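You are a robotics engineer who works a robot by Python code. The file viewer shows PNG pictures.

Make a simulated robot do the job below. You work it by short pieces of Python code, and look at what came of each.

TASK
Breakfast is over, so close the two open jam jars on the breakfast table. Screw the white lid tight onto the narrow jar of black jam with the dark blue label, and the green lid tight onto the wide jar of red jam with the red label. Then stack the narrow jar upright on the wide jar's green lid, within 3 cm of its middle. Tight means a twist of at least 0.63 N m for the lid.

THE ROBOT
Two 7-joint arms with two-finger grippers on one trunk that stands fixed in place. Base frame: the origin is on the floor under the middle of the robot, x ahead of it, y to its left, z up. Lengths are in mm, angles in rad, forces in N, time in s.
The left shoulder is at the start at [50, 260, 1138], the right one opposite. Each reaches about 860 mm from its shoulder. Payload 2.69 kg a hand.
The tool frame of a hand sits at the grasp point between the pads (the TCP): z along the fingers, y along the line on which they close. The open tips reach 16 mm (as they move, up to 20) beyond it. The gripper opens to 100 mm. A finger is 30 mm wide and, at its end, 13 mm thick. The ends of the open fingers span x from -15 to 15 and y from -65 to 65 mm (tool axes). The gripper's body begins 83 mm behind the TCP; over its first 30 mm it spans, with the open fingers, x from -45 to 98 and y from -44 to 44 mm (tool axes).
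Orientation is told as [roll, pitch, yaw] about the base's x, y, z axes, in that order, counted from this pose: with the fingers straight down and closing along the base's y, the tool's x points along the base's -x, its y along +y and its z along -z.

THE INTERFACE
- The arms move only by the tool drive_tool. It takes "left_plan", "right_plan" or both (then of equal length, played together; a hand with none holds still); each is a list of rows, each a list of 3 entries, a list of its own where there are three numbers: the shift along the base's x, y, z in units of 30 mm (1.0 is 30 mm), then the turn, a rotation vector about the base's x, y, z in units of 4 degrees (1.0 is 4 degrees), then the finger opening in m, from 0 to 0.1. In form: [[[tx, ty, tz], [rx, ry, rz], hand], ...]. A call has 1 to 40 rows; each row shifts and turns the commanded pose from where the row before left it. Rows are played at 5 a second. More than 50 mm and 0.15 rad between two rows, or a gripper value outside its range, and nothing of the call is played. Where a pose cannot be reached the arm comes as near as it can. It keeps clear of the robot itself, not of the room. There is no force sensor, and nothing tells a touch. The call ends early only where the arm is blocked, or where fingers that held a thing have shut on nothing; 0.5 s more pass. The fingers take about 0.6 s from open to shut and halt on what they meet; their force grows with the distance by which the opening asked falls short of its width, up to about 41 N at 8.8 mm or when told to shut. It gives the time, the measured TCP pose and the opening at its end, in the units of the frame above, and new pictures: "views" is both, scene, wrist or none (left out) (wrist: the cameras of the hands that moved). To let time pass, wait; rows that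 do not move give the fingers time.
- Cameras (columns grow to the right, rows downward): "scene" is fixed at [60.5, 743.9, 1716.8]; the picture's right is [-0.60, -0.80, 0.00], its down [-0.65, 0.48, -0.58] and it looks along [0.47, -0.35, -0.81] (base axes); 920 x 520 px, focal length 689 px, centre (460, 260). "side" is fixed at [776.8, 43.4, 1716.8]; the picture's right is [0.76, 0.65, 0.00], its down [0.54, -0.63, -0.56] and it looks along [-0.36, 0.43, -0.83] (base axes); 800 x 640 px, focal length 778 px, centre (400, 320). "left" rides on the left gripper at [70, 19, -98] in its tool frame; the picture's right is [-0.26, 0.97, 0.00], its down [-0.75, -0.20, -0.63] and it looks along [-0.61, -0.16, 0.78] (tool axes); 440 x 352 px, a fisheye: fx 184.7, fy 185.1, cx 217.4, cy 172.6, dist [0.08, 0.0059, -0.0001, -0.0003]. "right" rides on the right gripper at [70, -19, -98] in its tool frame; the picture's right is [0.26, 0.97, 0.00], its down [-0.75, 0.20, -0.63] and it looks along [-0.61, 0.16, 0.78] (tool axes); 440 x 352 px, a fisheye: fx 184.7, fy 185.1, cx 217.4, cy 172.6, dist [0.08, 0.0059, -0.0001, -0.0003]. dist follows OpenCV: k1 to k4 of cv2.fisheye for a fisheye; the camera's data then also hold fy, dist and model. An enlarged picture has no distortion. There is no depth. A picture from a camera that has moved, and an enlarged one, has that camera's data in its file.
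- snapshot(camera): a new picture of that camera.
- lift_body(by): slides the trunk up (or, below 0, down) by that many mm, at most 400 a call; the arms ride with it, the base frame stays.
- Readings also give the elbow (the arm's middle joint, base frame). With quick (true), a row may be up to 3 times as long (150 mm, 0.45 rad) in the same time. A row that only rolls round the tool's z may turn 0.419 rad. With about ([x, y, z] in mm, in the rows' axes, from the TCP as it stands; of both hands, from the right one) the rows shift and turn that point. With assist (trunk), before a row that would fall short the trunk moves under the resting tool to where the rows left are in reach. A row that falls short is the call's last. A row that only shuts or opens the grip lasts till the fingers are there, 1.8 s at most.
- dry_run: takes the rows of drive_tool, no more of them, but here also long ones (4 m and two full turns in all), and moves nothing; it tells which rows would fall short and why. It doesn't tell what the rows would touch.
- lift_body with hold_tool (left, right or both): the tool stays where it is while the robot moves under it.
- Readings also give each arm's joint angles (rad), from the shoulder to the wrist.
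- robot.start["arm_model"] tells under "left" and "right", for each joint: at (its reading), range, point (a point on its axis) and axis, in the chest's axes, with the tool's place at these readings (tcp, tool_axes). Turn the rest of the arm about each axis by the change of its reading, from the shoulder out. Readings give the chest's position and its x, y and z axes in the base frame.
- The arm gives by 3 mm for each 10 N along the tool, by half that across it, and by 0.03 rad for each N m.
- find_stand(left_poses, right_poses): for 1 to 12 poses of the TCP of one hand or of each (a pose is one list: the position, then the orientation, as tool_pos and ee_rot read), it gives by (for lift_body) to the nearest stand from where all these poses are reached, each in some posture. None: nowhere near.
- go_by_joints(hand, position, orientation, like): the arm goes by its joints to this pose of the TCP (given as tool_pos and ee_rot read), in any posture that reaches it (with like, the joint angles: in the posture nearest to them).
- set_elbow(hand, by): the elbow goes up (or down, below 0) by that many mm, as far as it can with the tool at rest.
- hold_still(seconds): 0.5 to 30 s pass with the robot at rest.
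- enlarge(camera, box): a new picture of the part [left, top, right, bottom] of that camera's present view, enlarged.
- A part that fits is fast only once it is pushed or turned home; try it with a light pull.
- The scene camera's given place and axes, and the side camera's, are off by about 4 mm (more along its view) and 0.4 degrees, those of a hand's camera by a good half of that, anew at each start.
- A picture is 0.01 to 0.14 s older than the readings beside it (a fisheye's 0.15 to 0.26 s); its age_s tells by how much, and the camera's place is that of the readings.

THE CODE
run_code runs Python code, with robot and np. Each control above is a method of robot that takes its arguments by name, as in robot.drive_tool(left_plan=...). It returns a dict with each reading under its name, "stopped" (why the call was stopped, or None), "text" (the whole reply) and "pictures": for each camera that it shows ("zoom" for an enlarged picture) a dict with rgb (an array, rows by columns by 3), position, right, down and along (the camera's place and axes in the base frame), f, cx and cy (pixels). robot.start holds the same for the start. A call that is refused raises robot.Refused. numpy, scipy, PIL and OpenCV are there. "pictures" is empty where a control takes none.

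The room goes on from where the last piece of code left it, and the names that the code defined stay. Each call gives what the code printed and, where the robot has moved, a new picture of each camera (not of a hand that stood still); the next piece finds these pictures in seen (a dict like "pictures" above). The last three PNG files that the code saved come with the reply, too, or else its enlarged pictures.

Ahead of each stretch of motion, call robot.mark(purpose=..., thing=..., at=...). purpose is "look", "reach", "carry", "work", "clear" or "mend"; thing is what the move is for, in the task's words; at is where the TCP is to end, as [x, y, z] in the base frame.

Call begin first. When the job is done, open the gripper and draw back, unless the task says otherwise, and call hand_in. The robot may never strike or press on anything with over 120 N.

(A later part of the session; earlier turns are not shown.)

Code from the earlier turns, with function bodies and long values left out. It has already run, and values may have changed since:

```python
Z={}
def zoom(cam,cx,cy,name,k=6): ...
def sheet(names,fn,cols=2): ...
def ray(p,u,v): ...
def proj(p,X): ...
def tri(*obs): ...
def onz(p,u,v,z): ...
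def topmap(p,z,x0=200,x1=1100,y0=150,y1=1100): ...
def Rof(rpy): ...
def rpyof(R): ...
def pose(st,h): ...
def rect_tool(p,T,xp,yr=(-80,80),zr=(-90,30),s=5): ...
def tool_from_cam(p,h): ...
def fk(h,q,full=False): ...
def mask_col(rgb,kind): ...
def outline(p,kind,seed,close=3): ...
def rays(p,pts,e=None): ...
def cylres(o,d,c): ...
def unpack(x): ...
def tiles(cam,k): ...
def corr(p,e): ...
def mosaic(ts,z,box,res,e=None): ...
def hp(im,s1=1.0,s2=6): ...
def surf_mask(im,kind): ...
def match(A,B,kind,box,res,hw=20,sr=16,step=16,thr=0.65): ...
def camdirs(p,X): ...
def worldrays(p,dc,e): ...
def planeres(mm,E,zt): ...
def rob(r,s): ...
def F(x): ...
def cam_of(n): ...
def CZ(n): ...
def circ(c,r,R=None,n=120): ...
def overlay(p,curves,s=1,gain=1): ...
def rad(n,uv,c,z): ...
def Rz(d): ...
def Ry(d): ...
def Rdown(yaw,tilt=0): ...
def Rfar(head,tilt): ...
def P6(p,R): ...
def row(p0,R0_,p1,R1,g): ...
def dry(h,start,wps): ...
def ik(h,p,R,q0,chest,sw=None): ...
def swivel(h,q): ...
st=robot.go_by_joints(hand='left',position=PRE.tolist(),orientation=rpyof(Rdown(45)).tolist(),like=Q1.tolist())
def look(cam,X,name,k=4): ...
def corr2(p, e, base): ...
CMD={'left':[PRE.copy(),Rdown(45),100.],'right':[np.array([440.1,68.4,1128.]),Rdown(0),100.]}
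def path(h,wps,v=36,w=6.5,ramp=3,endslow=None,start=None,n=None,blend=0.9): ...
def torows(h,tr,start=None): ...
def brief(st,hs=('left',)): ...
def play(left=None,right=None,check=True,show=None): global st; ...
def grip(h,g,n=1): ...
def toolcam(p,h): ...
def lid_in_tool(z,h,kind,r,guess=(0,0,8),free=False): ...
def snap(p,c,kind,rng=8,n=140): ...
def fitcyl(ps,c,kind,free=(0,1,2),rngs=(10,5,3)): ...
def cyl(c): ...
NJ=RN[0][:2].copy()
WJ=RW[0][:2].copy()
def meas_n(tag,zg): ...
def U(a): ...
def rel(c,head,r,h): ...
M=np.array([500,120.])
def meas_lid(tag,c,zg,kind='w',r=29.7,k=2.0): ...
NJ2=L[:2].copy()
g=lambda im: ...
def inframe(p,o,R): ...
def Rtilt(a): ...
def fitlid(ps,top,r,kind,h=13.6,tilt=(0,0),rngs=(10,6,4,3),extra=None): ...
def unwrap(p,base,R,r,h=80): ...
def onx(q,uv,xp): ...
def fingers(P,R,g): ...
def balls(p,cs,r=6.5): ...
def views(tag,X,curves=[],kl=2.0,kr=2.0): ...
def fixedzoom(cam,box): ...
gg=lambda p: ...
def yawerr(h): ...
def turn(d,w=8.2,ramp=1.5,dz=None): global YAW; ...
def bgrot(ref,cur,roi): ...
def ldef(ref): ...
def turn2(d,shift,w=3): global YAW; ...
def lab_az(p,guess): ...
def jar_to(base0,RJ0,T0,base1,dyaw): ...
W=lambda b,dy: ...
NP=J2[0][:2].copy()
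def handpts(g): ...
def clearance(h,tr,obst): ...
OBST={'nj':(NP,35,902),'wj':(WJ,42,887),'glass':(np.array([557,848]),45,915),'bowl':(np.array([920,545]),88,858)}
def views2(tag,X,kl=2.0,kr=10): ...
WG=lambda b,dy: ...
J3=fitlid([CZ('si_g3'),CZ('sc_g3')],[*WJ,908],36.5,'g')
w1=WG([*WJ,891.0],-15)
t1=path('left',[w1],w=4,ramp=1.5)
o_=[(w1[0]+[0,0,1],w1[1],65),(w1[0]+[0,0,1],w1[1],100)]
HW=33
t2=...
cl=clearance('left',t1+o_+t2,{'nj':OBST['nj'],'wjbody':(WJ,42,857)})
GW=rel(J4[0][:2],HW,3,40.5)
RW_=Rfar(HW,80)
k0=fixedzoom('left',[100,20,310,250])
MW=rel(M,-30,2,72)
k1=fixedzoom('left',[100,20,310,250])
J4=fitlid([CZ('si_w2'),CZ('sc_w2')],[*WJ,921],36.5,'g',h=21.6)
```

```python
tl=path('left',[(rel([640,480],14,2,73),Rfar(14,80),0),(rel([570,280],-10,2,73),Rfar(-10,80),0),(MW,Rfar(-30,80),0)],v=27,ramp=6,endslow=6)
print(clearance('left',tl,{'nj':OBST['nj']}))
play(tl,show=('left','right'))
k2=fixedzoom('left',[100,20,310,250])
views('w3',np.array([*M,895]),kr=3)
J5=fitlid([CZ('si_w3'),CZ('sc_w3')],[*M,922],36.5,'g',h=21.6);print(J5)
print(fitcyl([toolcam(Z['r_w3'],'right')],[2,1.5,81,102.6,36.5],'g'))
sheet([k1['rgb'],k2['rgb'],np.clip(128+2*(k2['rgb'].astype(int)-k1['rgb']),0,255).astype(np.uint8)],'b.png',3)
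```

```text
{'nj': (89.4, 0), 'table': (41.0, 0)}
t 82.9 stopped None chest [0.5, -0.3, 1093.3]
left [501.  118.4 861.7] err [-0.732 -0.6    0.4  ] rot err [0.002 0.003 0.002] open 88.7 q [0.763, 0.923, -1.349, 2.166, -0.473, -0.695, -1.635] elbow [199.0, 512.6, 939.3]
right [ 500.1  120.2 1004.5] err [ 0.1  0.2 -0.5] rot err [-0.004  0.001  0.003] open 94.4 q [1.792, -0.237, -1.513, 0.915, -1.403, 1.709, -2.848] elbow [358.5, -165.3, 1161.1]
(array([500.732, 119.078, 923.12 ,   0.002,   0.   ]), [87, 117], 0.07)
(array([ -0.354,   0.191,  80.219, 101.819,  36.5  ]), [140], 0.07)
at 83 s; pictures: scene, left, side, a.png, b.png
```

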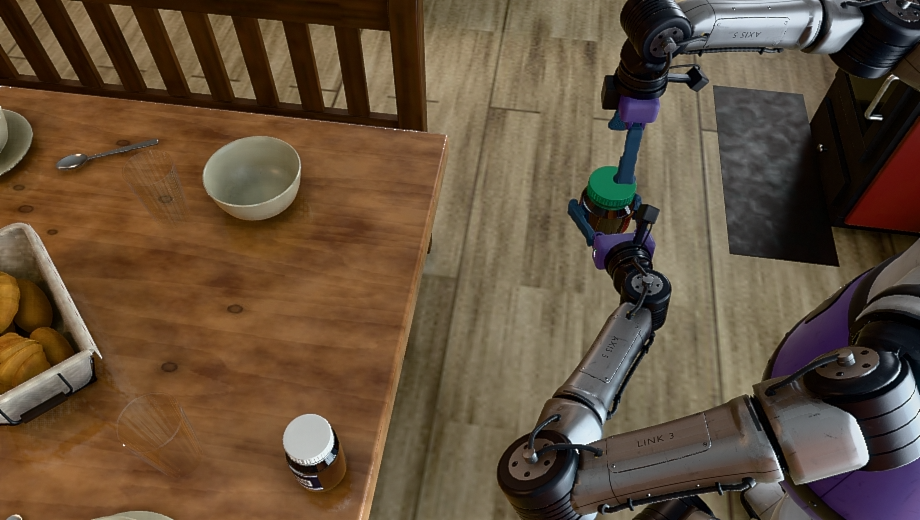

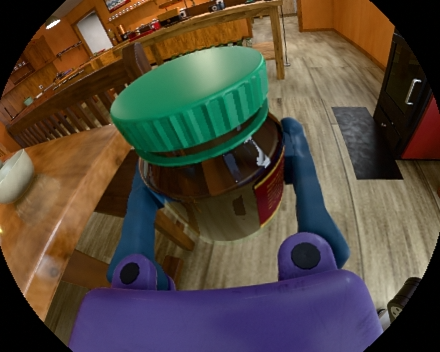

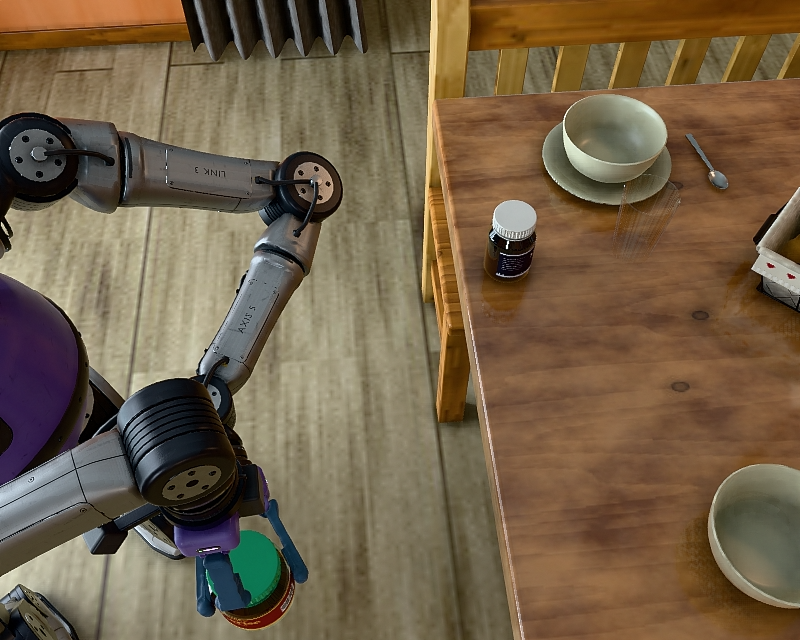

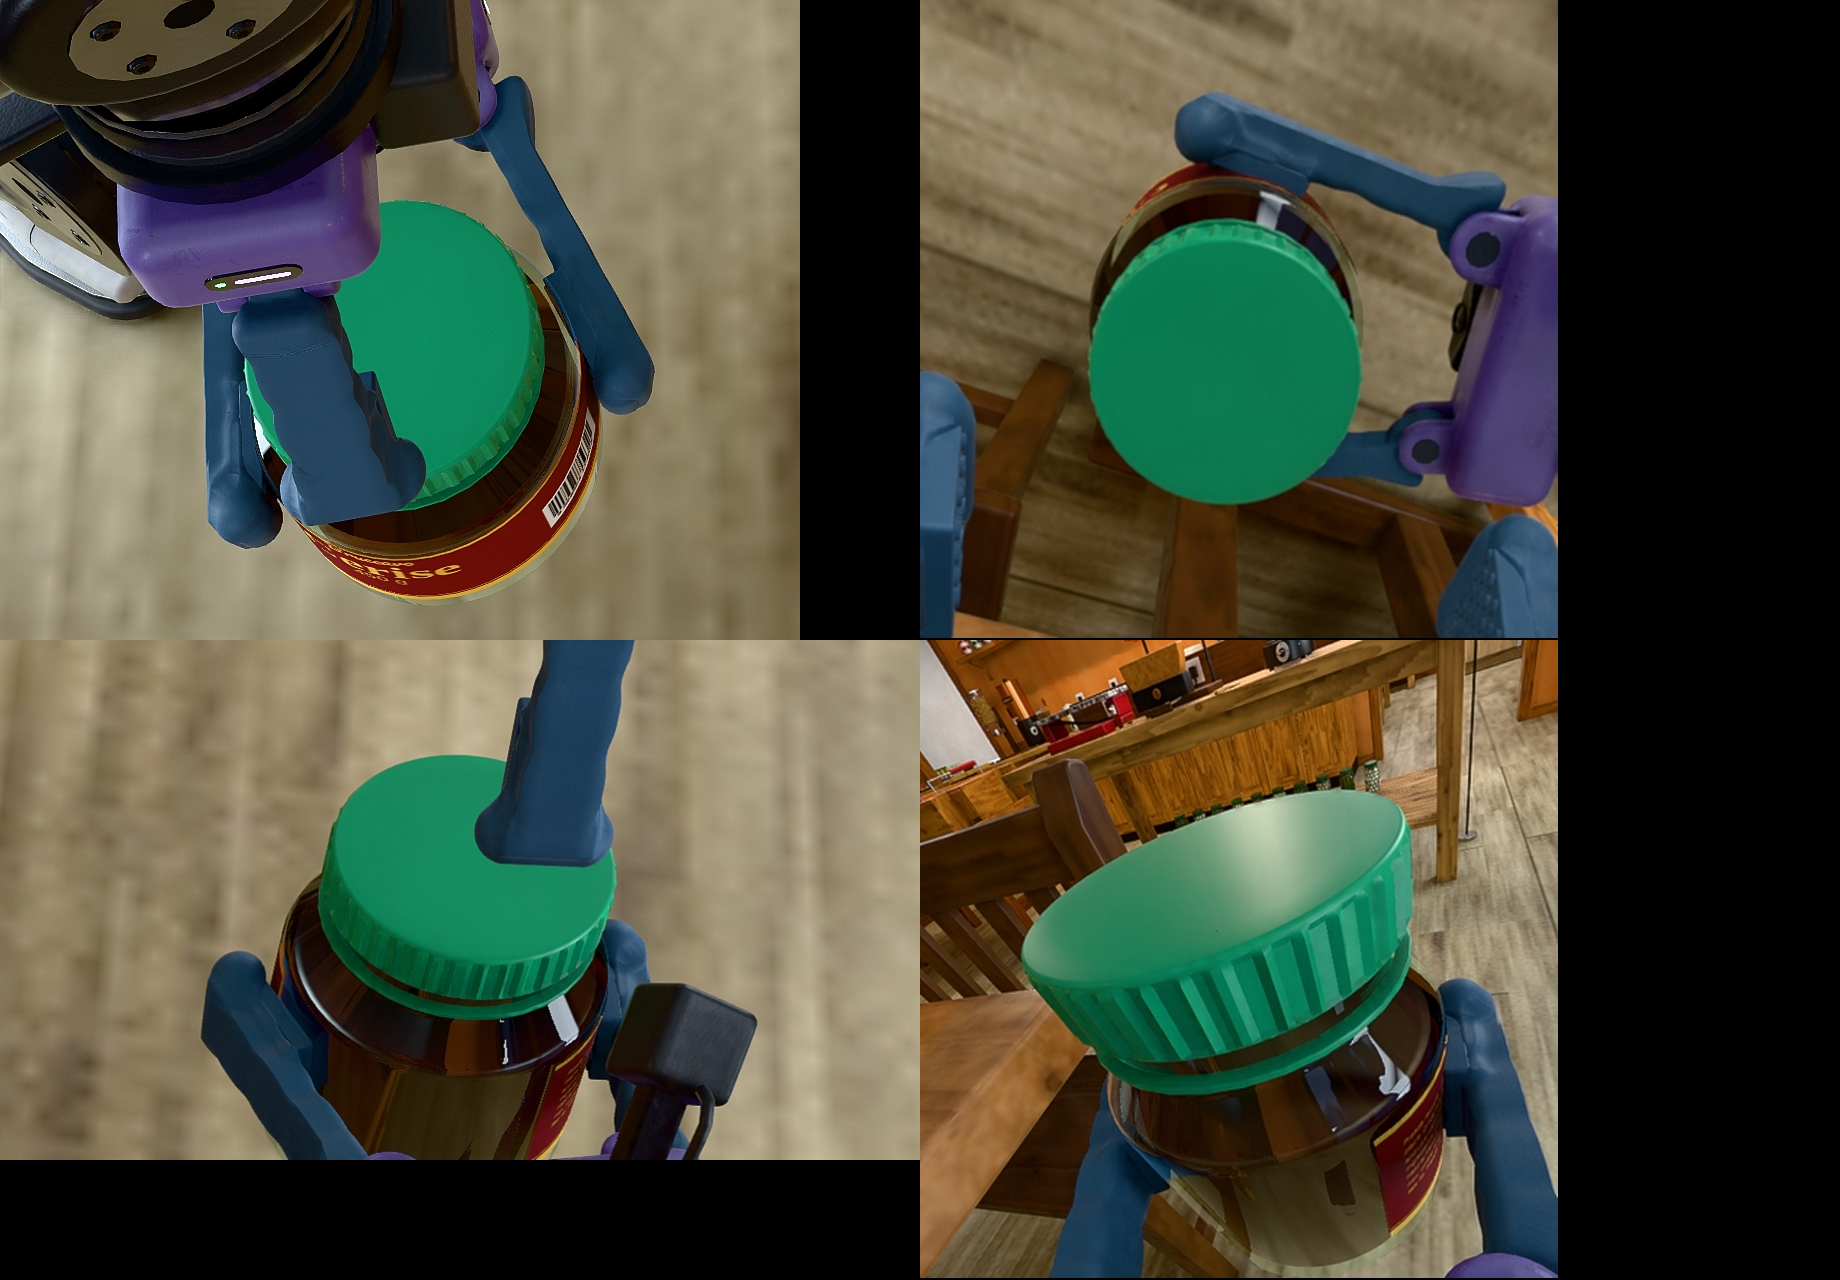

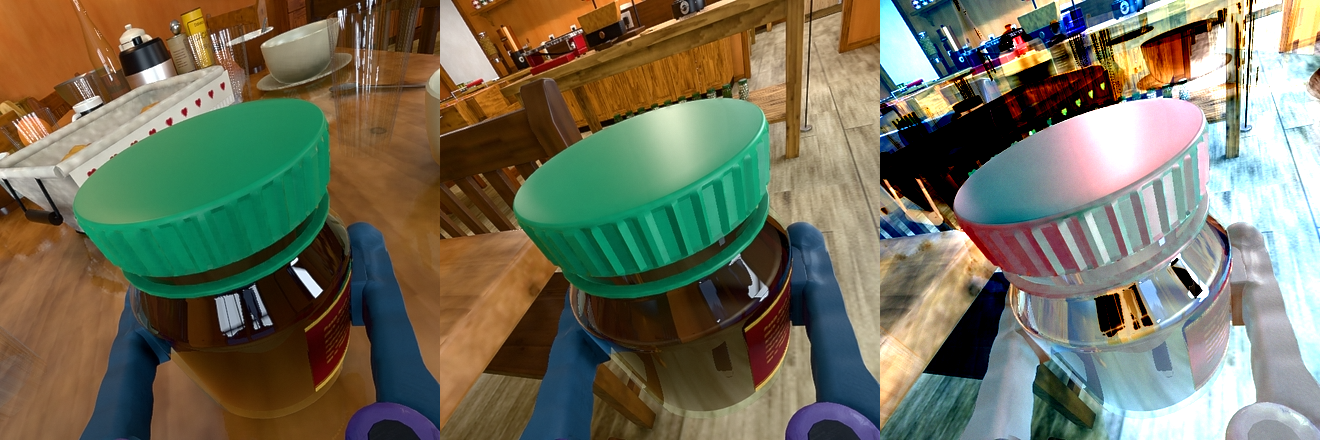

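```python
PS=np.array([500.7,119.0,928.8]);YAW=50
robot.mark(purpose='reach',thing='green lid',at=PS.tolist())
play(right=path('right',[(PS,Rdown(YAW),91)],v=24,ramp=2,endslow=3)+[(PS,Rdown(YAW),0)],show=('left','right'))
assert 70<st['right_opening']<77
g0=fixedzoom('left',[110,20,300,240]);b0=fixedzoom('side',[190,530,320,634])
robot.mark(purpose='work',thing='green lid',at=[500.7,119.0,925.0])
tr=path('right',[(PS-[0,0,1.6],Rdown(42),0),(PS-[0,0,2.1],Rdown(-10),0),(PS-[0,0,2.7],Rdown(-70),0),(PS-[0,0,3.2],Rdown(-120),0)],w=8.2,ramp=2.5)
play(right=tr,show=('left','right'));YAW=-120
g1=ldef(g0);b1=fixedzoom('side',[190,530,320,634])
sheet([overlay(g0,[],1.45),overlay(g1,[],1.45),b0['rgb'],b1['rgb']],'a.png')
```

```text
t 85.7 stopped None chest [0.5, -0.2, 1093.3]
left [500.8 118.7 861.3] err [-0.932 -0.3    0.   ] rot err [0.002 0.003 0.002] open 88.7 q [0.761, 0.925, -1.349, 2.166, -0.475, -0.695, -1.634] elbow [199.0, 512.6, 939.3]
right [500.7 120.2 928.6] err [ 0.   1.2 -0.2] rot err [-0.001 -0.003  0.004] open 73.4 q [1.672, -0.209, -1.588, 0.995, -1.47, 1.592, -2.813] elbow [365.5, -173.9, 1125.7]
t 90.8 stopped None chest [0.4, -0.2, 1093.4]
left [500.8 118.4 861.4] err [-0.932 -0.6    0.1  ] rot err [-0.003 -0.002 -0.003] open 88.7 q [0.754, 0.925, -1.344, 2.162, -0.49, -0.684, -1.623] elbow [201.7, 509.7, 940.7]
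right [500.8 117.9 926.3] err [ 0.1 -1.1  0.7] rot err [0.    0.001 0.003] open 73.4 q [1.733, -0.209, -1.696, 1.002, -1.349, 1.524, 0.143] elbow [365.6, -171.6, 1144.5]
left give [-3.54 -2.   -4.49] 68 -> 0.15 Nm
at 91 s; pictures: scene, right, side, a.png
```

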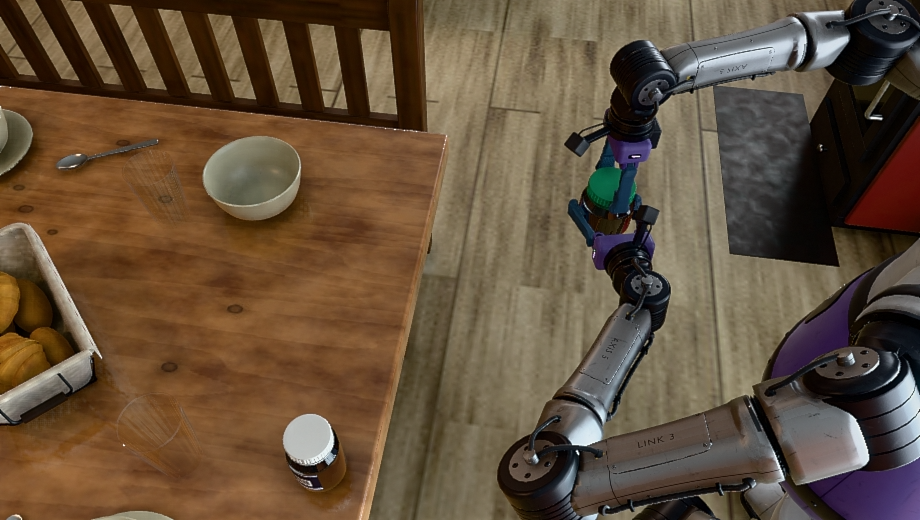

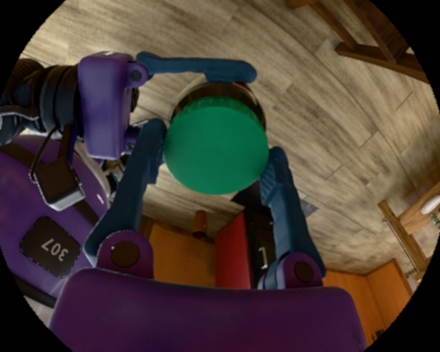

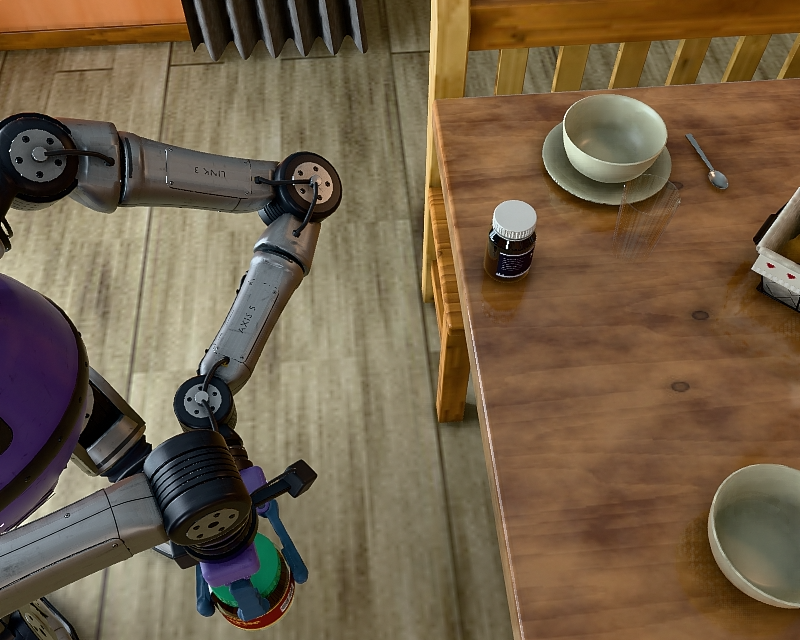

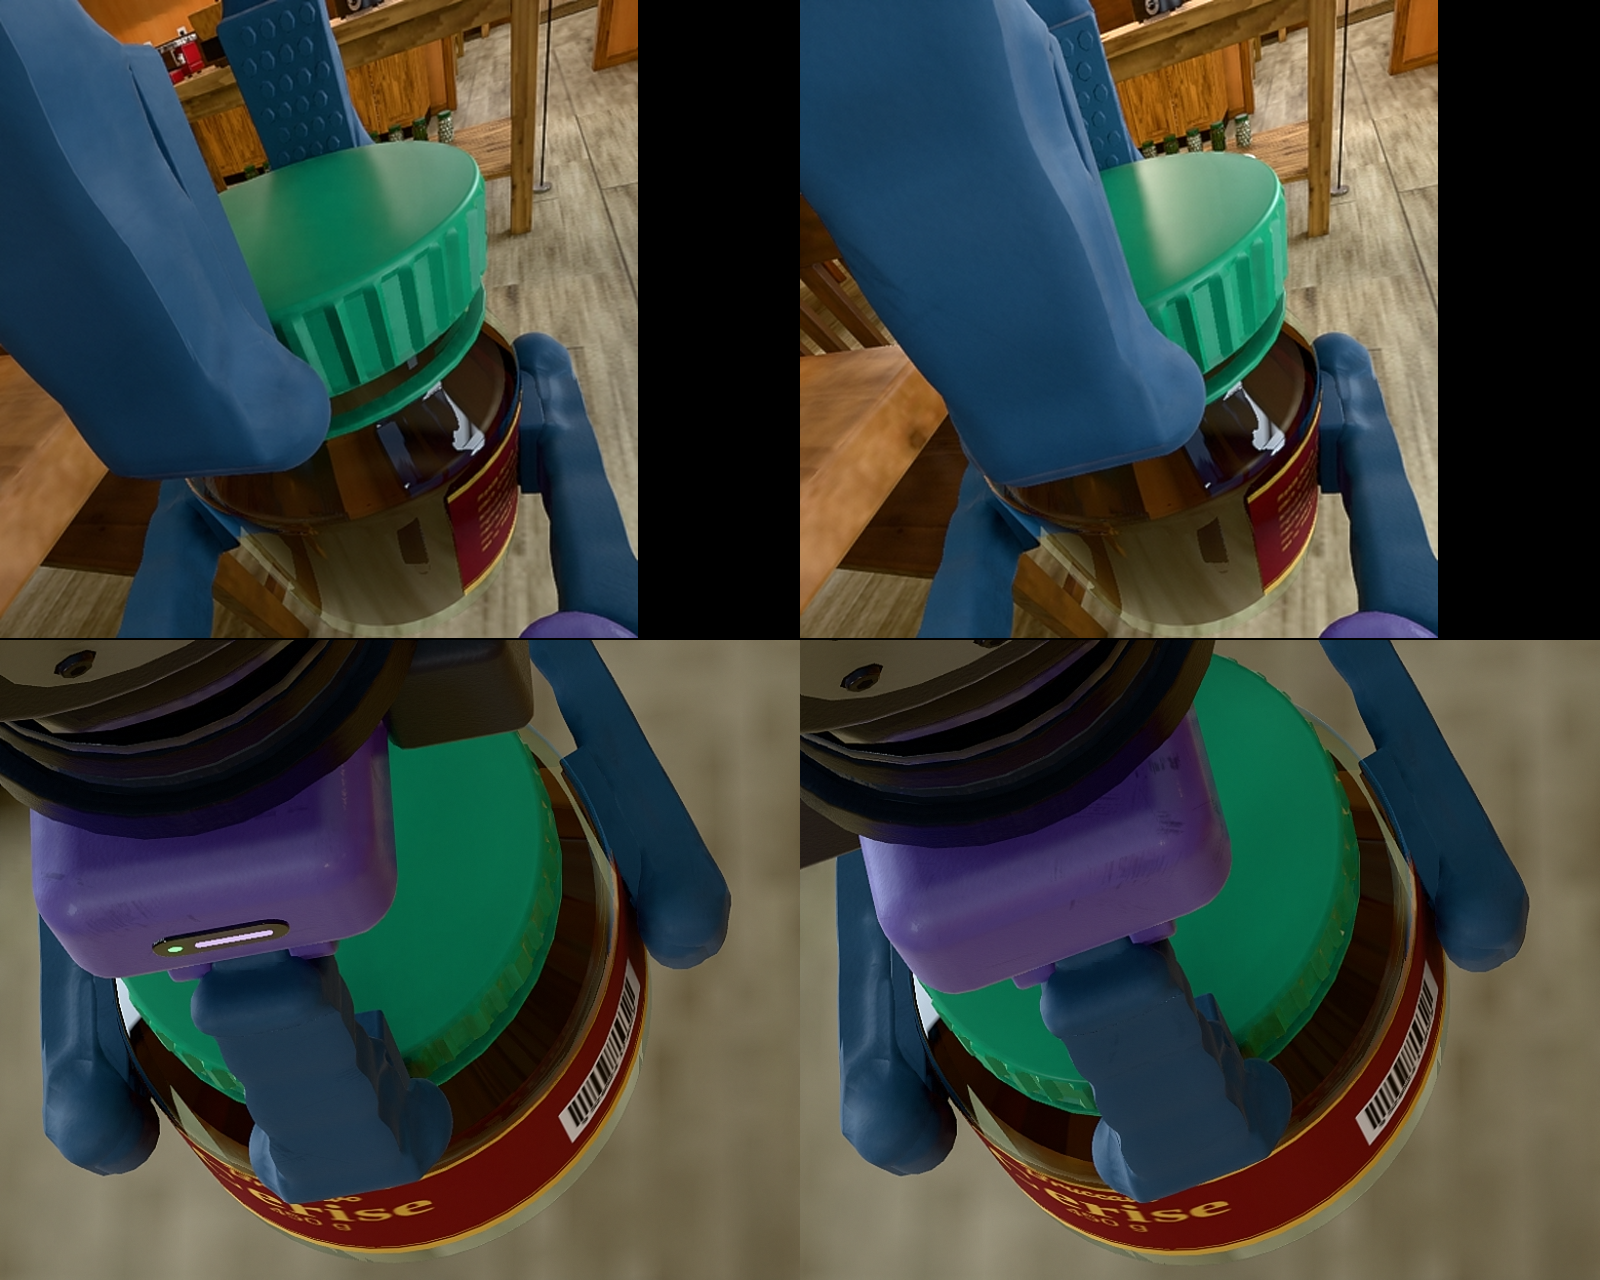

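```python
def lidz(p,c,kind,tilt,free=(2,)):
    q=inframe(toolcam(p,'left'),np.zeros(3),Rfar(0,tilt).T)
    return fitcyl([q],c,kind,free=free,rngs=(10,5,3))
c0=lidz(k2,[-1,1,48,61.6,36.5],'g',80,(0,1,2));print(c0)
print(lidz(g0,c0[0],'g',80));print(lidz(g1,c0[0]-[0,0,2,2,0],'g',80))
```

```text
(array([-0.403,  1.65 , 48.136, 61.736, 36.5  ]), [95], 0.32)
(array([-0.403,  1.65 , 48.153, 61.753, 36.5  ]), [67], 0.23)
(array([-0.403,  1.65 , 46.203, 59.803, 36.5  ]), [40], 0.34)
at 91 s; pictures: none, as the robot has not moved
```

```python
turn2(62,-4.0*U(-30)+[0,0,0.3],w=8)
while yawerr('right')<0.014 and YAW>-225 and abs(st['left_opening']-88.7)<.4:
    turn2(8,np.zeros(3),w=5)
g2=ldef(g0);b2=fixedzoom('side',[190,530,320,634])
sheet([overlay(g1,[],1.45),overlay(g2,[],1.45),b1['rgb'],b2['rgb']],'a.png')
```

```text
t 93.4 stopped None chest [0.5, -0.2, 1093.4]
left [500.5 119.7 861.9] err [-1.232  0.7    0.6  ] rot err [-0.008 -0.003 -0.007] open 88.7 q [0.75, 0.929, -1.342, 2.164, -0.496, -0.675, -1.616] elbow [196.9, 511.8, 940.4]
right [499.5 119.8 926.5] err [ 2.264 -1.2    0.6  ] rot err [ 0.003 -0.004  0.006] open 73.4 q [1.765, -0.215, -1.747, 1.007, -1.297, 1.489, 1.223] elbow [362.4, -169.4, 1152.6]
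YAW -182 twist R 0.28 L 0.15
t 94.4 stopped None chest [0.6, -0.2, 1093.4]
left [500.3 119.7 861.9] err [-1.432  0.7    0.6  ] rot err [-0.008 -0.002 -0.017] open 88.7 q [0.752, 0.934, -1.34, 2.162, -0.496, -0.661, -1.614] elbow [196.5, 515.9, 943.1]
right [499.3 119.8 926.4] err [ 2.064 -1.2    0.5  ] rot err [ 0.001 -0.005  0.019] open 73.4 q [1.77, -0.215, -1.754, 1.009, -1.29, 1.484, 1.353] elbow [364.6, -171.0, 1152.1]
YAW -190 twist R 0.70 L 0.52
left give [ -9.891  -3.73  -16.572] 17 -> 0.55 Nm
at 94 s; pictures: scene, right, side, a.png
```

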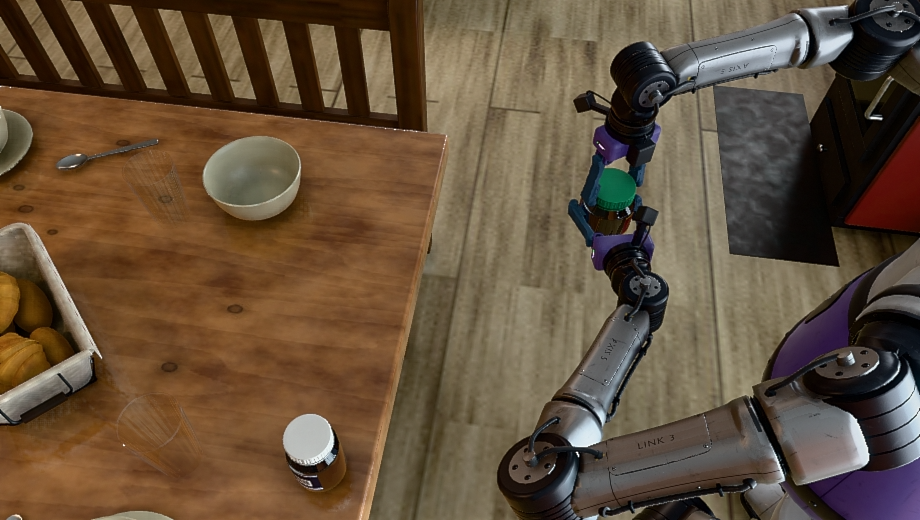

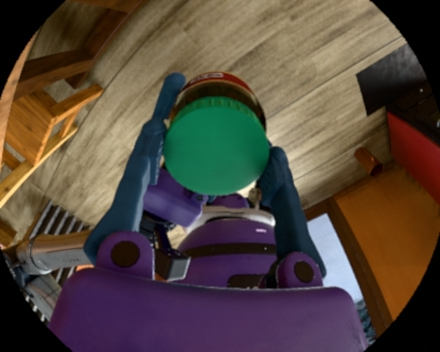

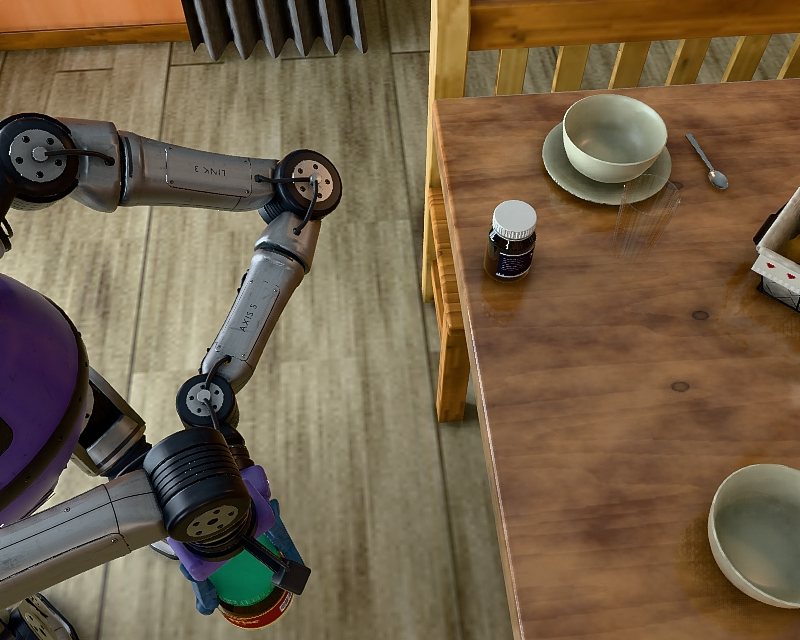

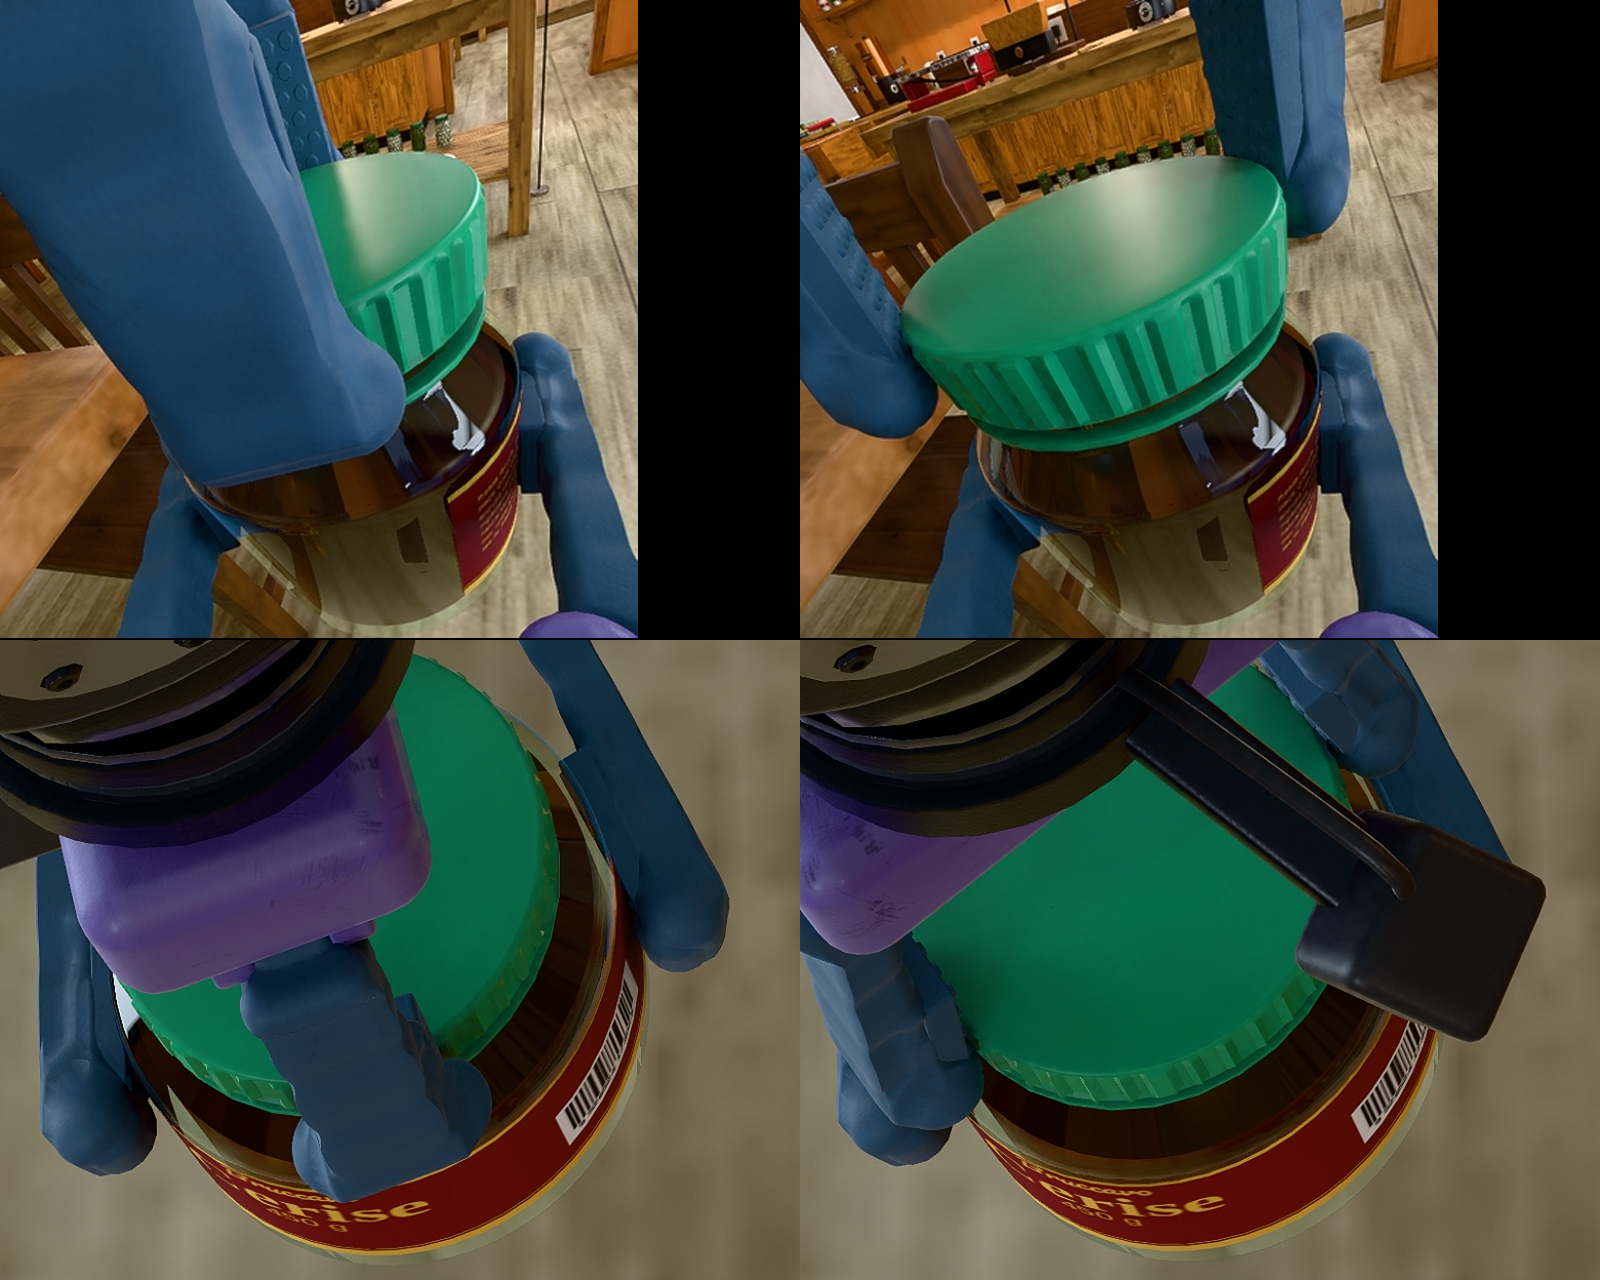

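```python
r0=fixedzoom('right',[150,60,280,200])
turn2(5,-1.5*U(-30),w=3)
g3=ldef(g0);r1=fixedzoom('right',[150,60,280,200])
sheet([overlay(g2,[],1.45),overlay(g3,[],1.45),overlay(r0,[],1.45,1.3),overlay(r1,[],1.45,1.3)],'a.png')
```

```text
t 95.4 stopped None chest [0.5, -0.2, 1093.4]
left [499.9 119.5 862.9] err [-1.832  0.5    1.6  ] rot err [-0.008 -0.004 -0.025] open 88.7 q [0.752, 0.937, -1.34, 2.162, -0.499, -0.651, -1.611] elbow [196.5, 515.9, 943.1]
right [498.2 119.5 925.3] err [ 2.263 -2.25  -0.6  ] rot err [-0.    -0.009  0.021] open 73.4 q [1.775, -0.215, -1.759, 1.018, -1.288, 1.478, 1.442] elbow [362.4, -172.0, 1152.5]
YAW -195 twist R 0.77 L 0.75
left give [ -5.652  -5.287 -25.551] 5 -> 0.85 Nm
at 95 s; pictures: scene, right, side, a.png
```

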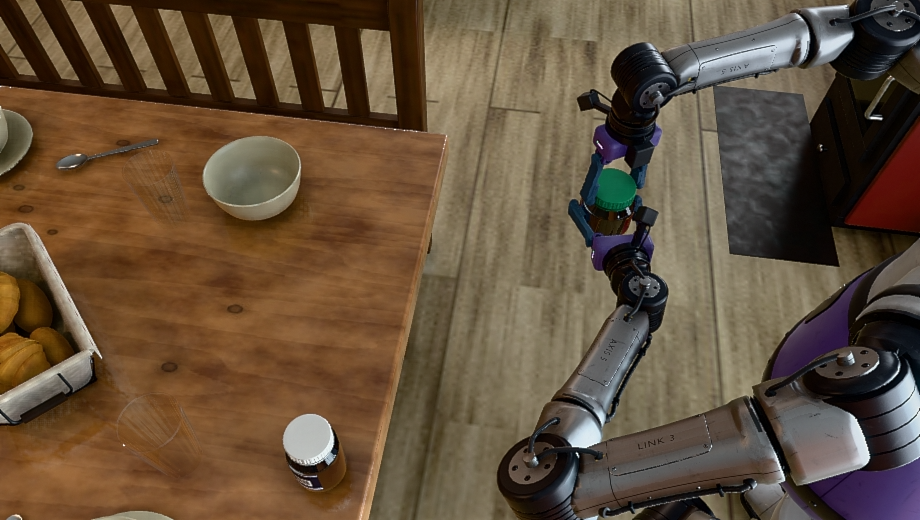

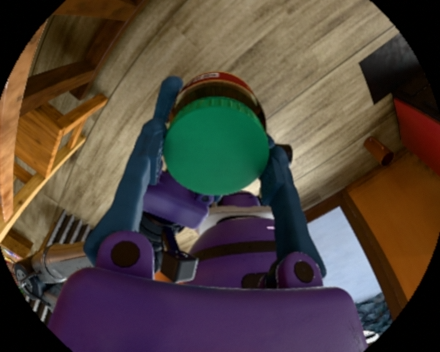

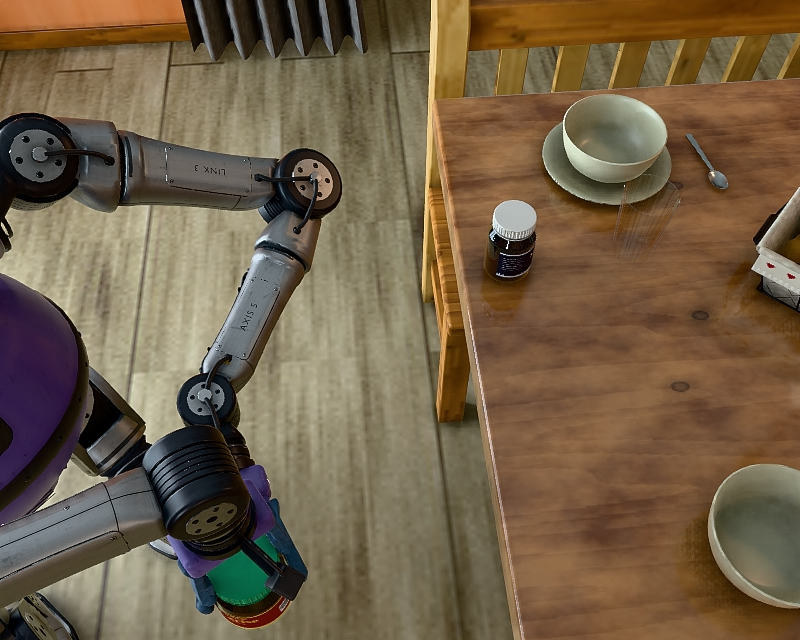

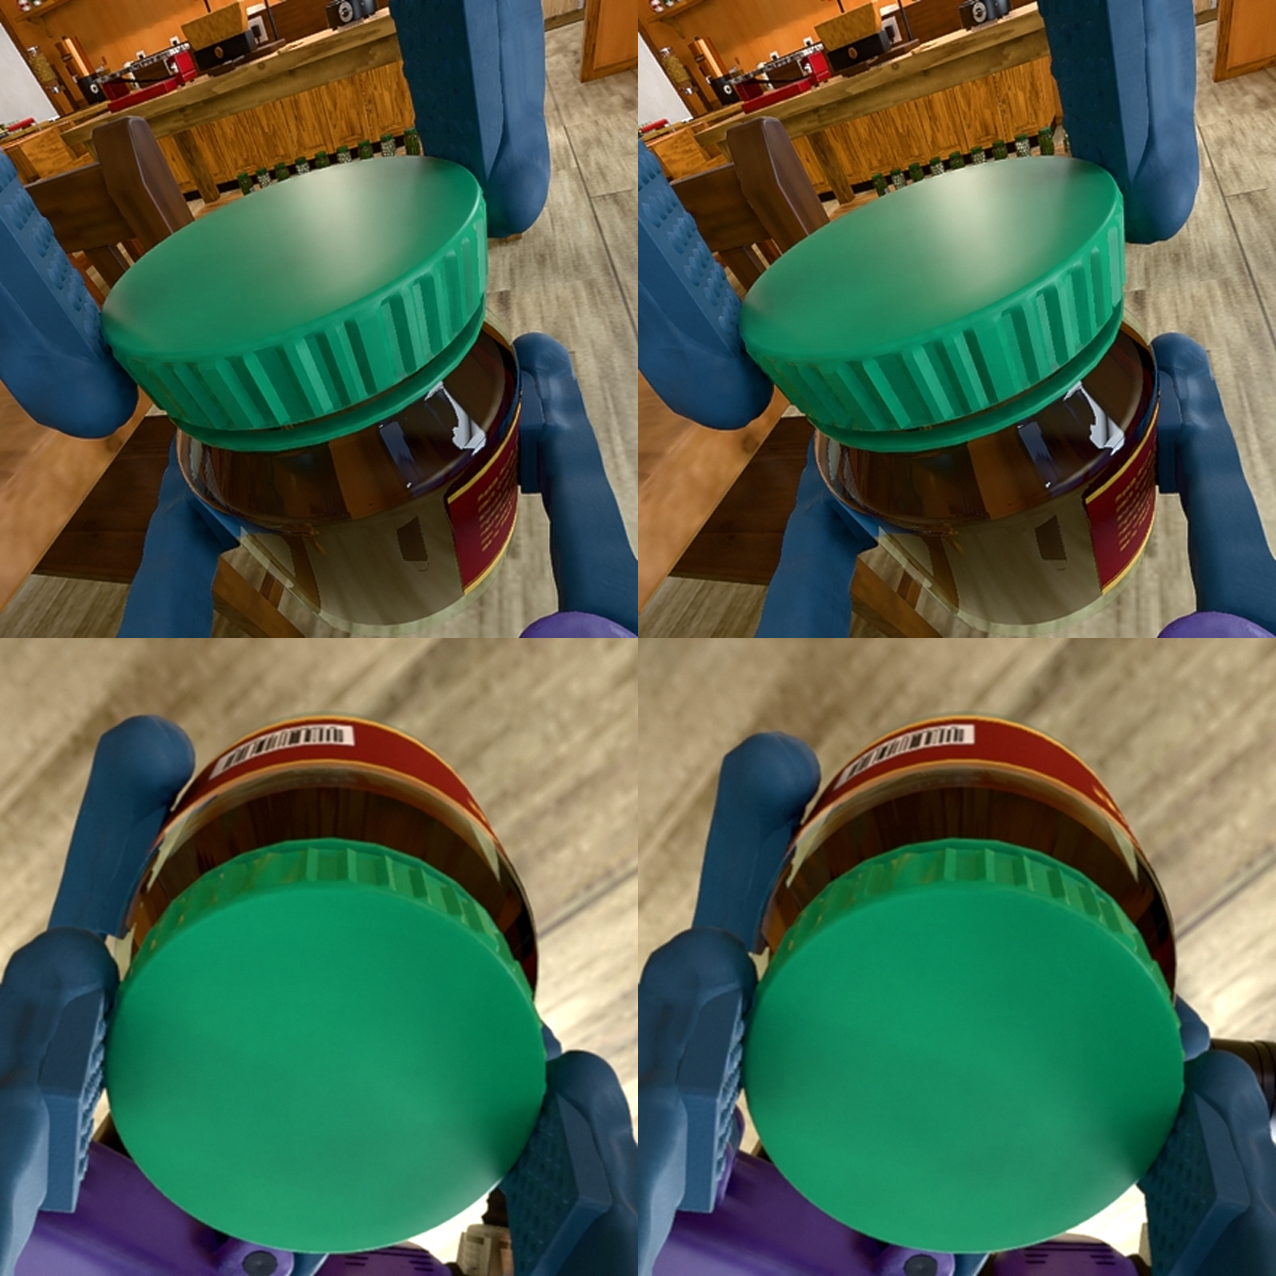

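```python
ROI=[(100,0,270,90),(400,0,440,230)]
turn2(5,-0.5*U(-30),w=3)
g4=fixedzoom('left',[110,20,300,240]);r2=fixedzoom('right',[150,60,280,200])
print(bgrot(g2,g3,ROI),bgrot(g3,g4,ROI))
sheet([overlay(g3,[],1.45),overlay(g4,[],1.45),overlay(r1,[],1.45,1.3),overlay(r2,[],1.45,1.3)],'a.png')
```

```text
t 96.6 stopped None chest [0.5, -0.2, 1093.4]
left [499.5 119.  862.6] err [-2.232 -0.     1.3  ] rot err [-0.009 -0.002 -0.032] open 88.7 q [0.754, 0.941, -1.342, 2.162, -0.497, -0.642, -1.611] elbow [198.8, 514.5, 942.5]
right [496.4 119.8 926.8] err [ 0.896 -2.2    0.9  ] rot err [-0.004 -0.007  0.029] open 73.4 q [1.777, -0.215, -1.765, 1.018, -1.281, 1.48, 1.52] elbow [360.5, -169.1, 1158.2]
YAW -200 twist R 1.05 L 1.01
(array([ 0.002,  0.001, -0.007]), 94) (array([-0.002, -0.   , -0.009]), 84)
at 97 s; pictures: scene, right, side, a.png
```

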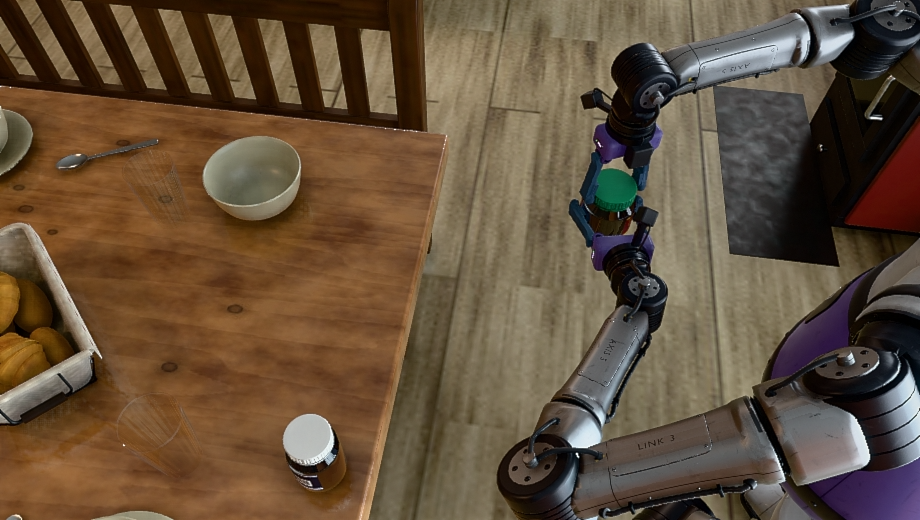

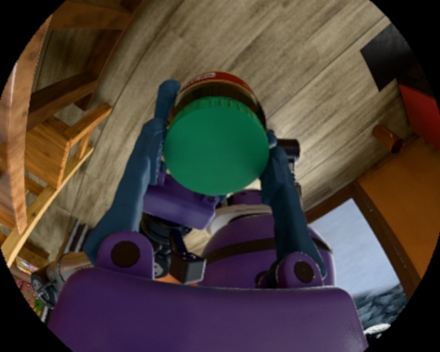

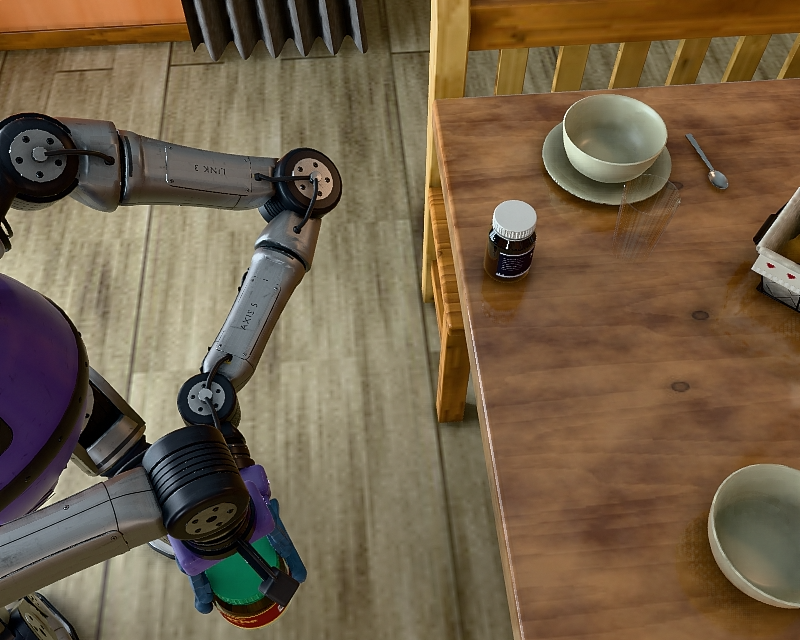

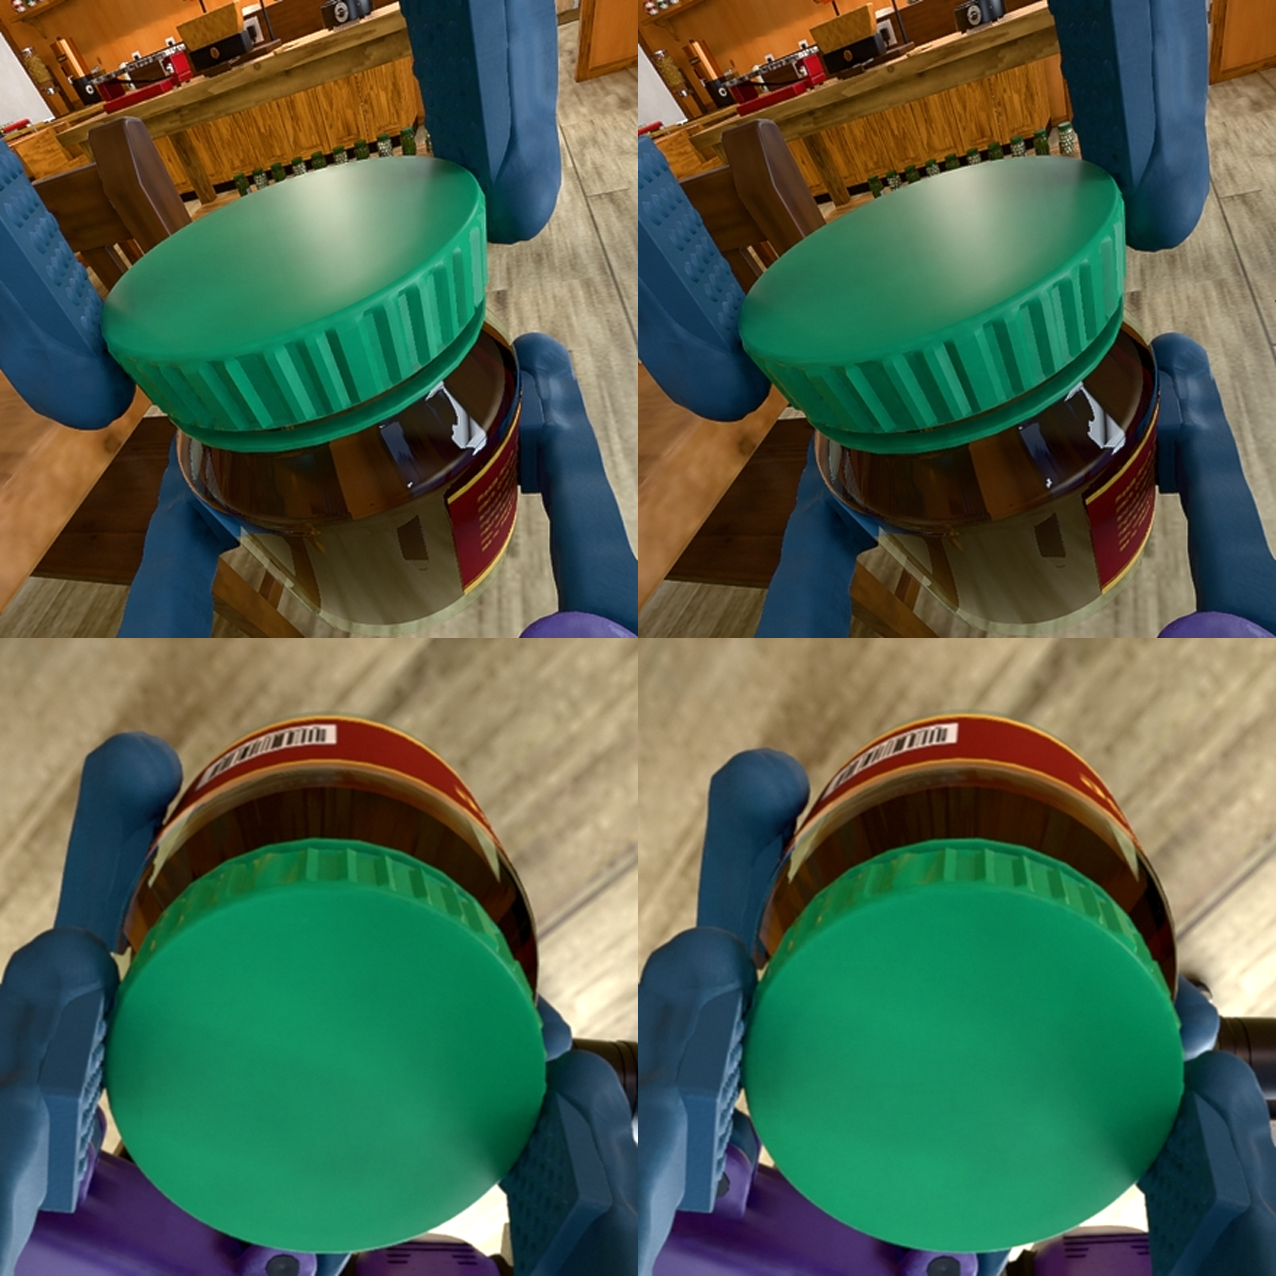

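```python
robot.mark(purpose='clear',thing='green lid',at=[490.,105.,1020.])
pr=np.array([499.8,119.5,926.])
o_=[(pr,Rdown(-199),0),(pr,Rdown(-199),96)]
play(right=o_+path('right',[([499.8,119.5,960],Rdown(-197),96),([490,105,1020],Rdown(-185),96)],v=24,ramp=2,start=o_[1]),show=('left','right'))
views('w4',np.array([*M,895]),kr=3)
J6=fitlid([CZ('si_w4'),CZ('sc_w4')],[500.7,119,920.4],36.5,'g',h=18.9);print(J6)
for n,c,top_,h,r,k in[('s3',NJ2,902.7,20.1,29.7,'w'),('s4',NJ2,902.7,20.1,29.7,'w'),('p2',NP,901.5,18.9,29.7,'w'),('s1',NJ,904.3,21.7,29.7,'w'),('g4',WJ,892.3,21.7,36.47,'g'),('w1',WJ,892.2,21.6,36.47,'g'),('w3',J5[0],923.1,21.6,36.47,'g'),('w4',J6[0],920.4,18.9,36.47,'g')]:
    f=fitcyl([CZ('si_'+n),CZ('sc_'+n)],[c[0],c[1],top_-h,top_,r],k,(0,1,2,3),rngs=(4,3,2));print(n,f,'h=%.2f'%(f[0][3]-f[0][2]))
sheet([unwrap(CZ('si_nj'),[*NJ,789.5],Rz(200),35)[:,:800],unwrap(CZ('si_s3'),[*NJ2,789.5],Rz(200),35)[:,:800]],'b.png',1)
gz=fixedzoom('left',[160,110,233,170]);k3=fixedzoom('left',[100,20,310,250]);sheet([overlay(gz,[],1.5)],'c.png',1)
```

```text
t 99.3 stopped None chest [0.6, -0.1, 1093.4]
left [501.2 117.3 862.7] err [-0.532 -1.7    1.4  ] rot err [-0.002  0.     0.   ] open 88.7 q [0.759, 0.925, -1.347, 2.166, -0.478, -0.691, -1.63] elbow [200.3, 511.4, 940.5]
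right [ 491.3  105.2 1019.2] err [ 1.3  0.2 -0.8] rot err [-0.005  0.002  0.002] open 95.7 q [1.909, -0.171, -1.651, 1.021, -1.215, 1.634, 1.274] elbow [353.7, -180.5, 1197.6]
(array([500.001, 119.676, 919.83 ,   0.   ,  -0.015]), [107, 141], 0.08)
s3 (array([444.322, 626.693, 882.593, 902.751,  29.7  ]), [137, 135], 0.06) h=20.16
s4 (array([444.06 , 626.965, 882.664, 902.776,  29.7  ]), [138, 137], 0.06) h=20.11
p2 (array([429.029, 700.469, 882.686, 901.469,  29.7  ]), [139, 137], 0.06) h=18.78
s1 (array([446.306, 628.973, 882.74 , 904.44 ,  29.7  ]), [78, 31], 0.05) h=21.70
g4 (array([659.264, 651.783, 870.624, 892.36 ,  36.47 ]), [76, 72], 0.06) h=21.74
w1 (array([659.32 , 651.593, 870.607, 892.226,  36.47 ]), [139, 134], 0.06) h=21.62
w3 (array([500.755, 119.112, 901.56 , 923.076,  36.47 ]), [80, 108], 0.06) h=21.52
w4 (array([500.185, 119.715, 900.84 , 920.012,  36.47 ]), [98, 131], 0.09) h=19.17
at 99 s; pictures: scene, right, side, a.png, b.png, c.png
```

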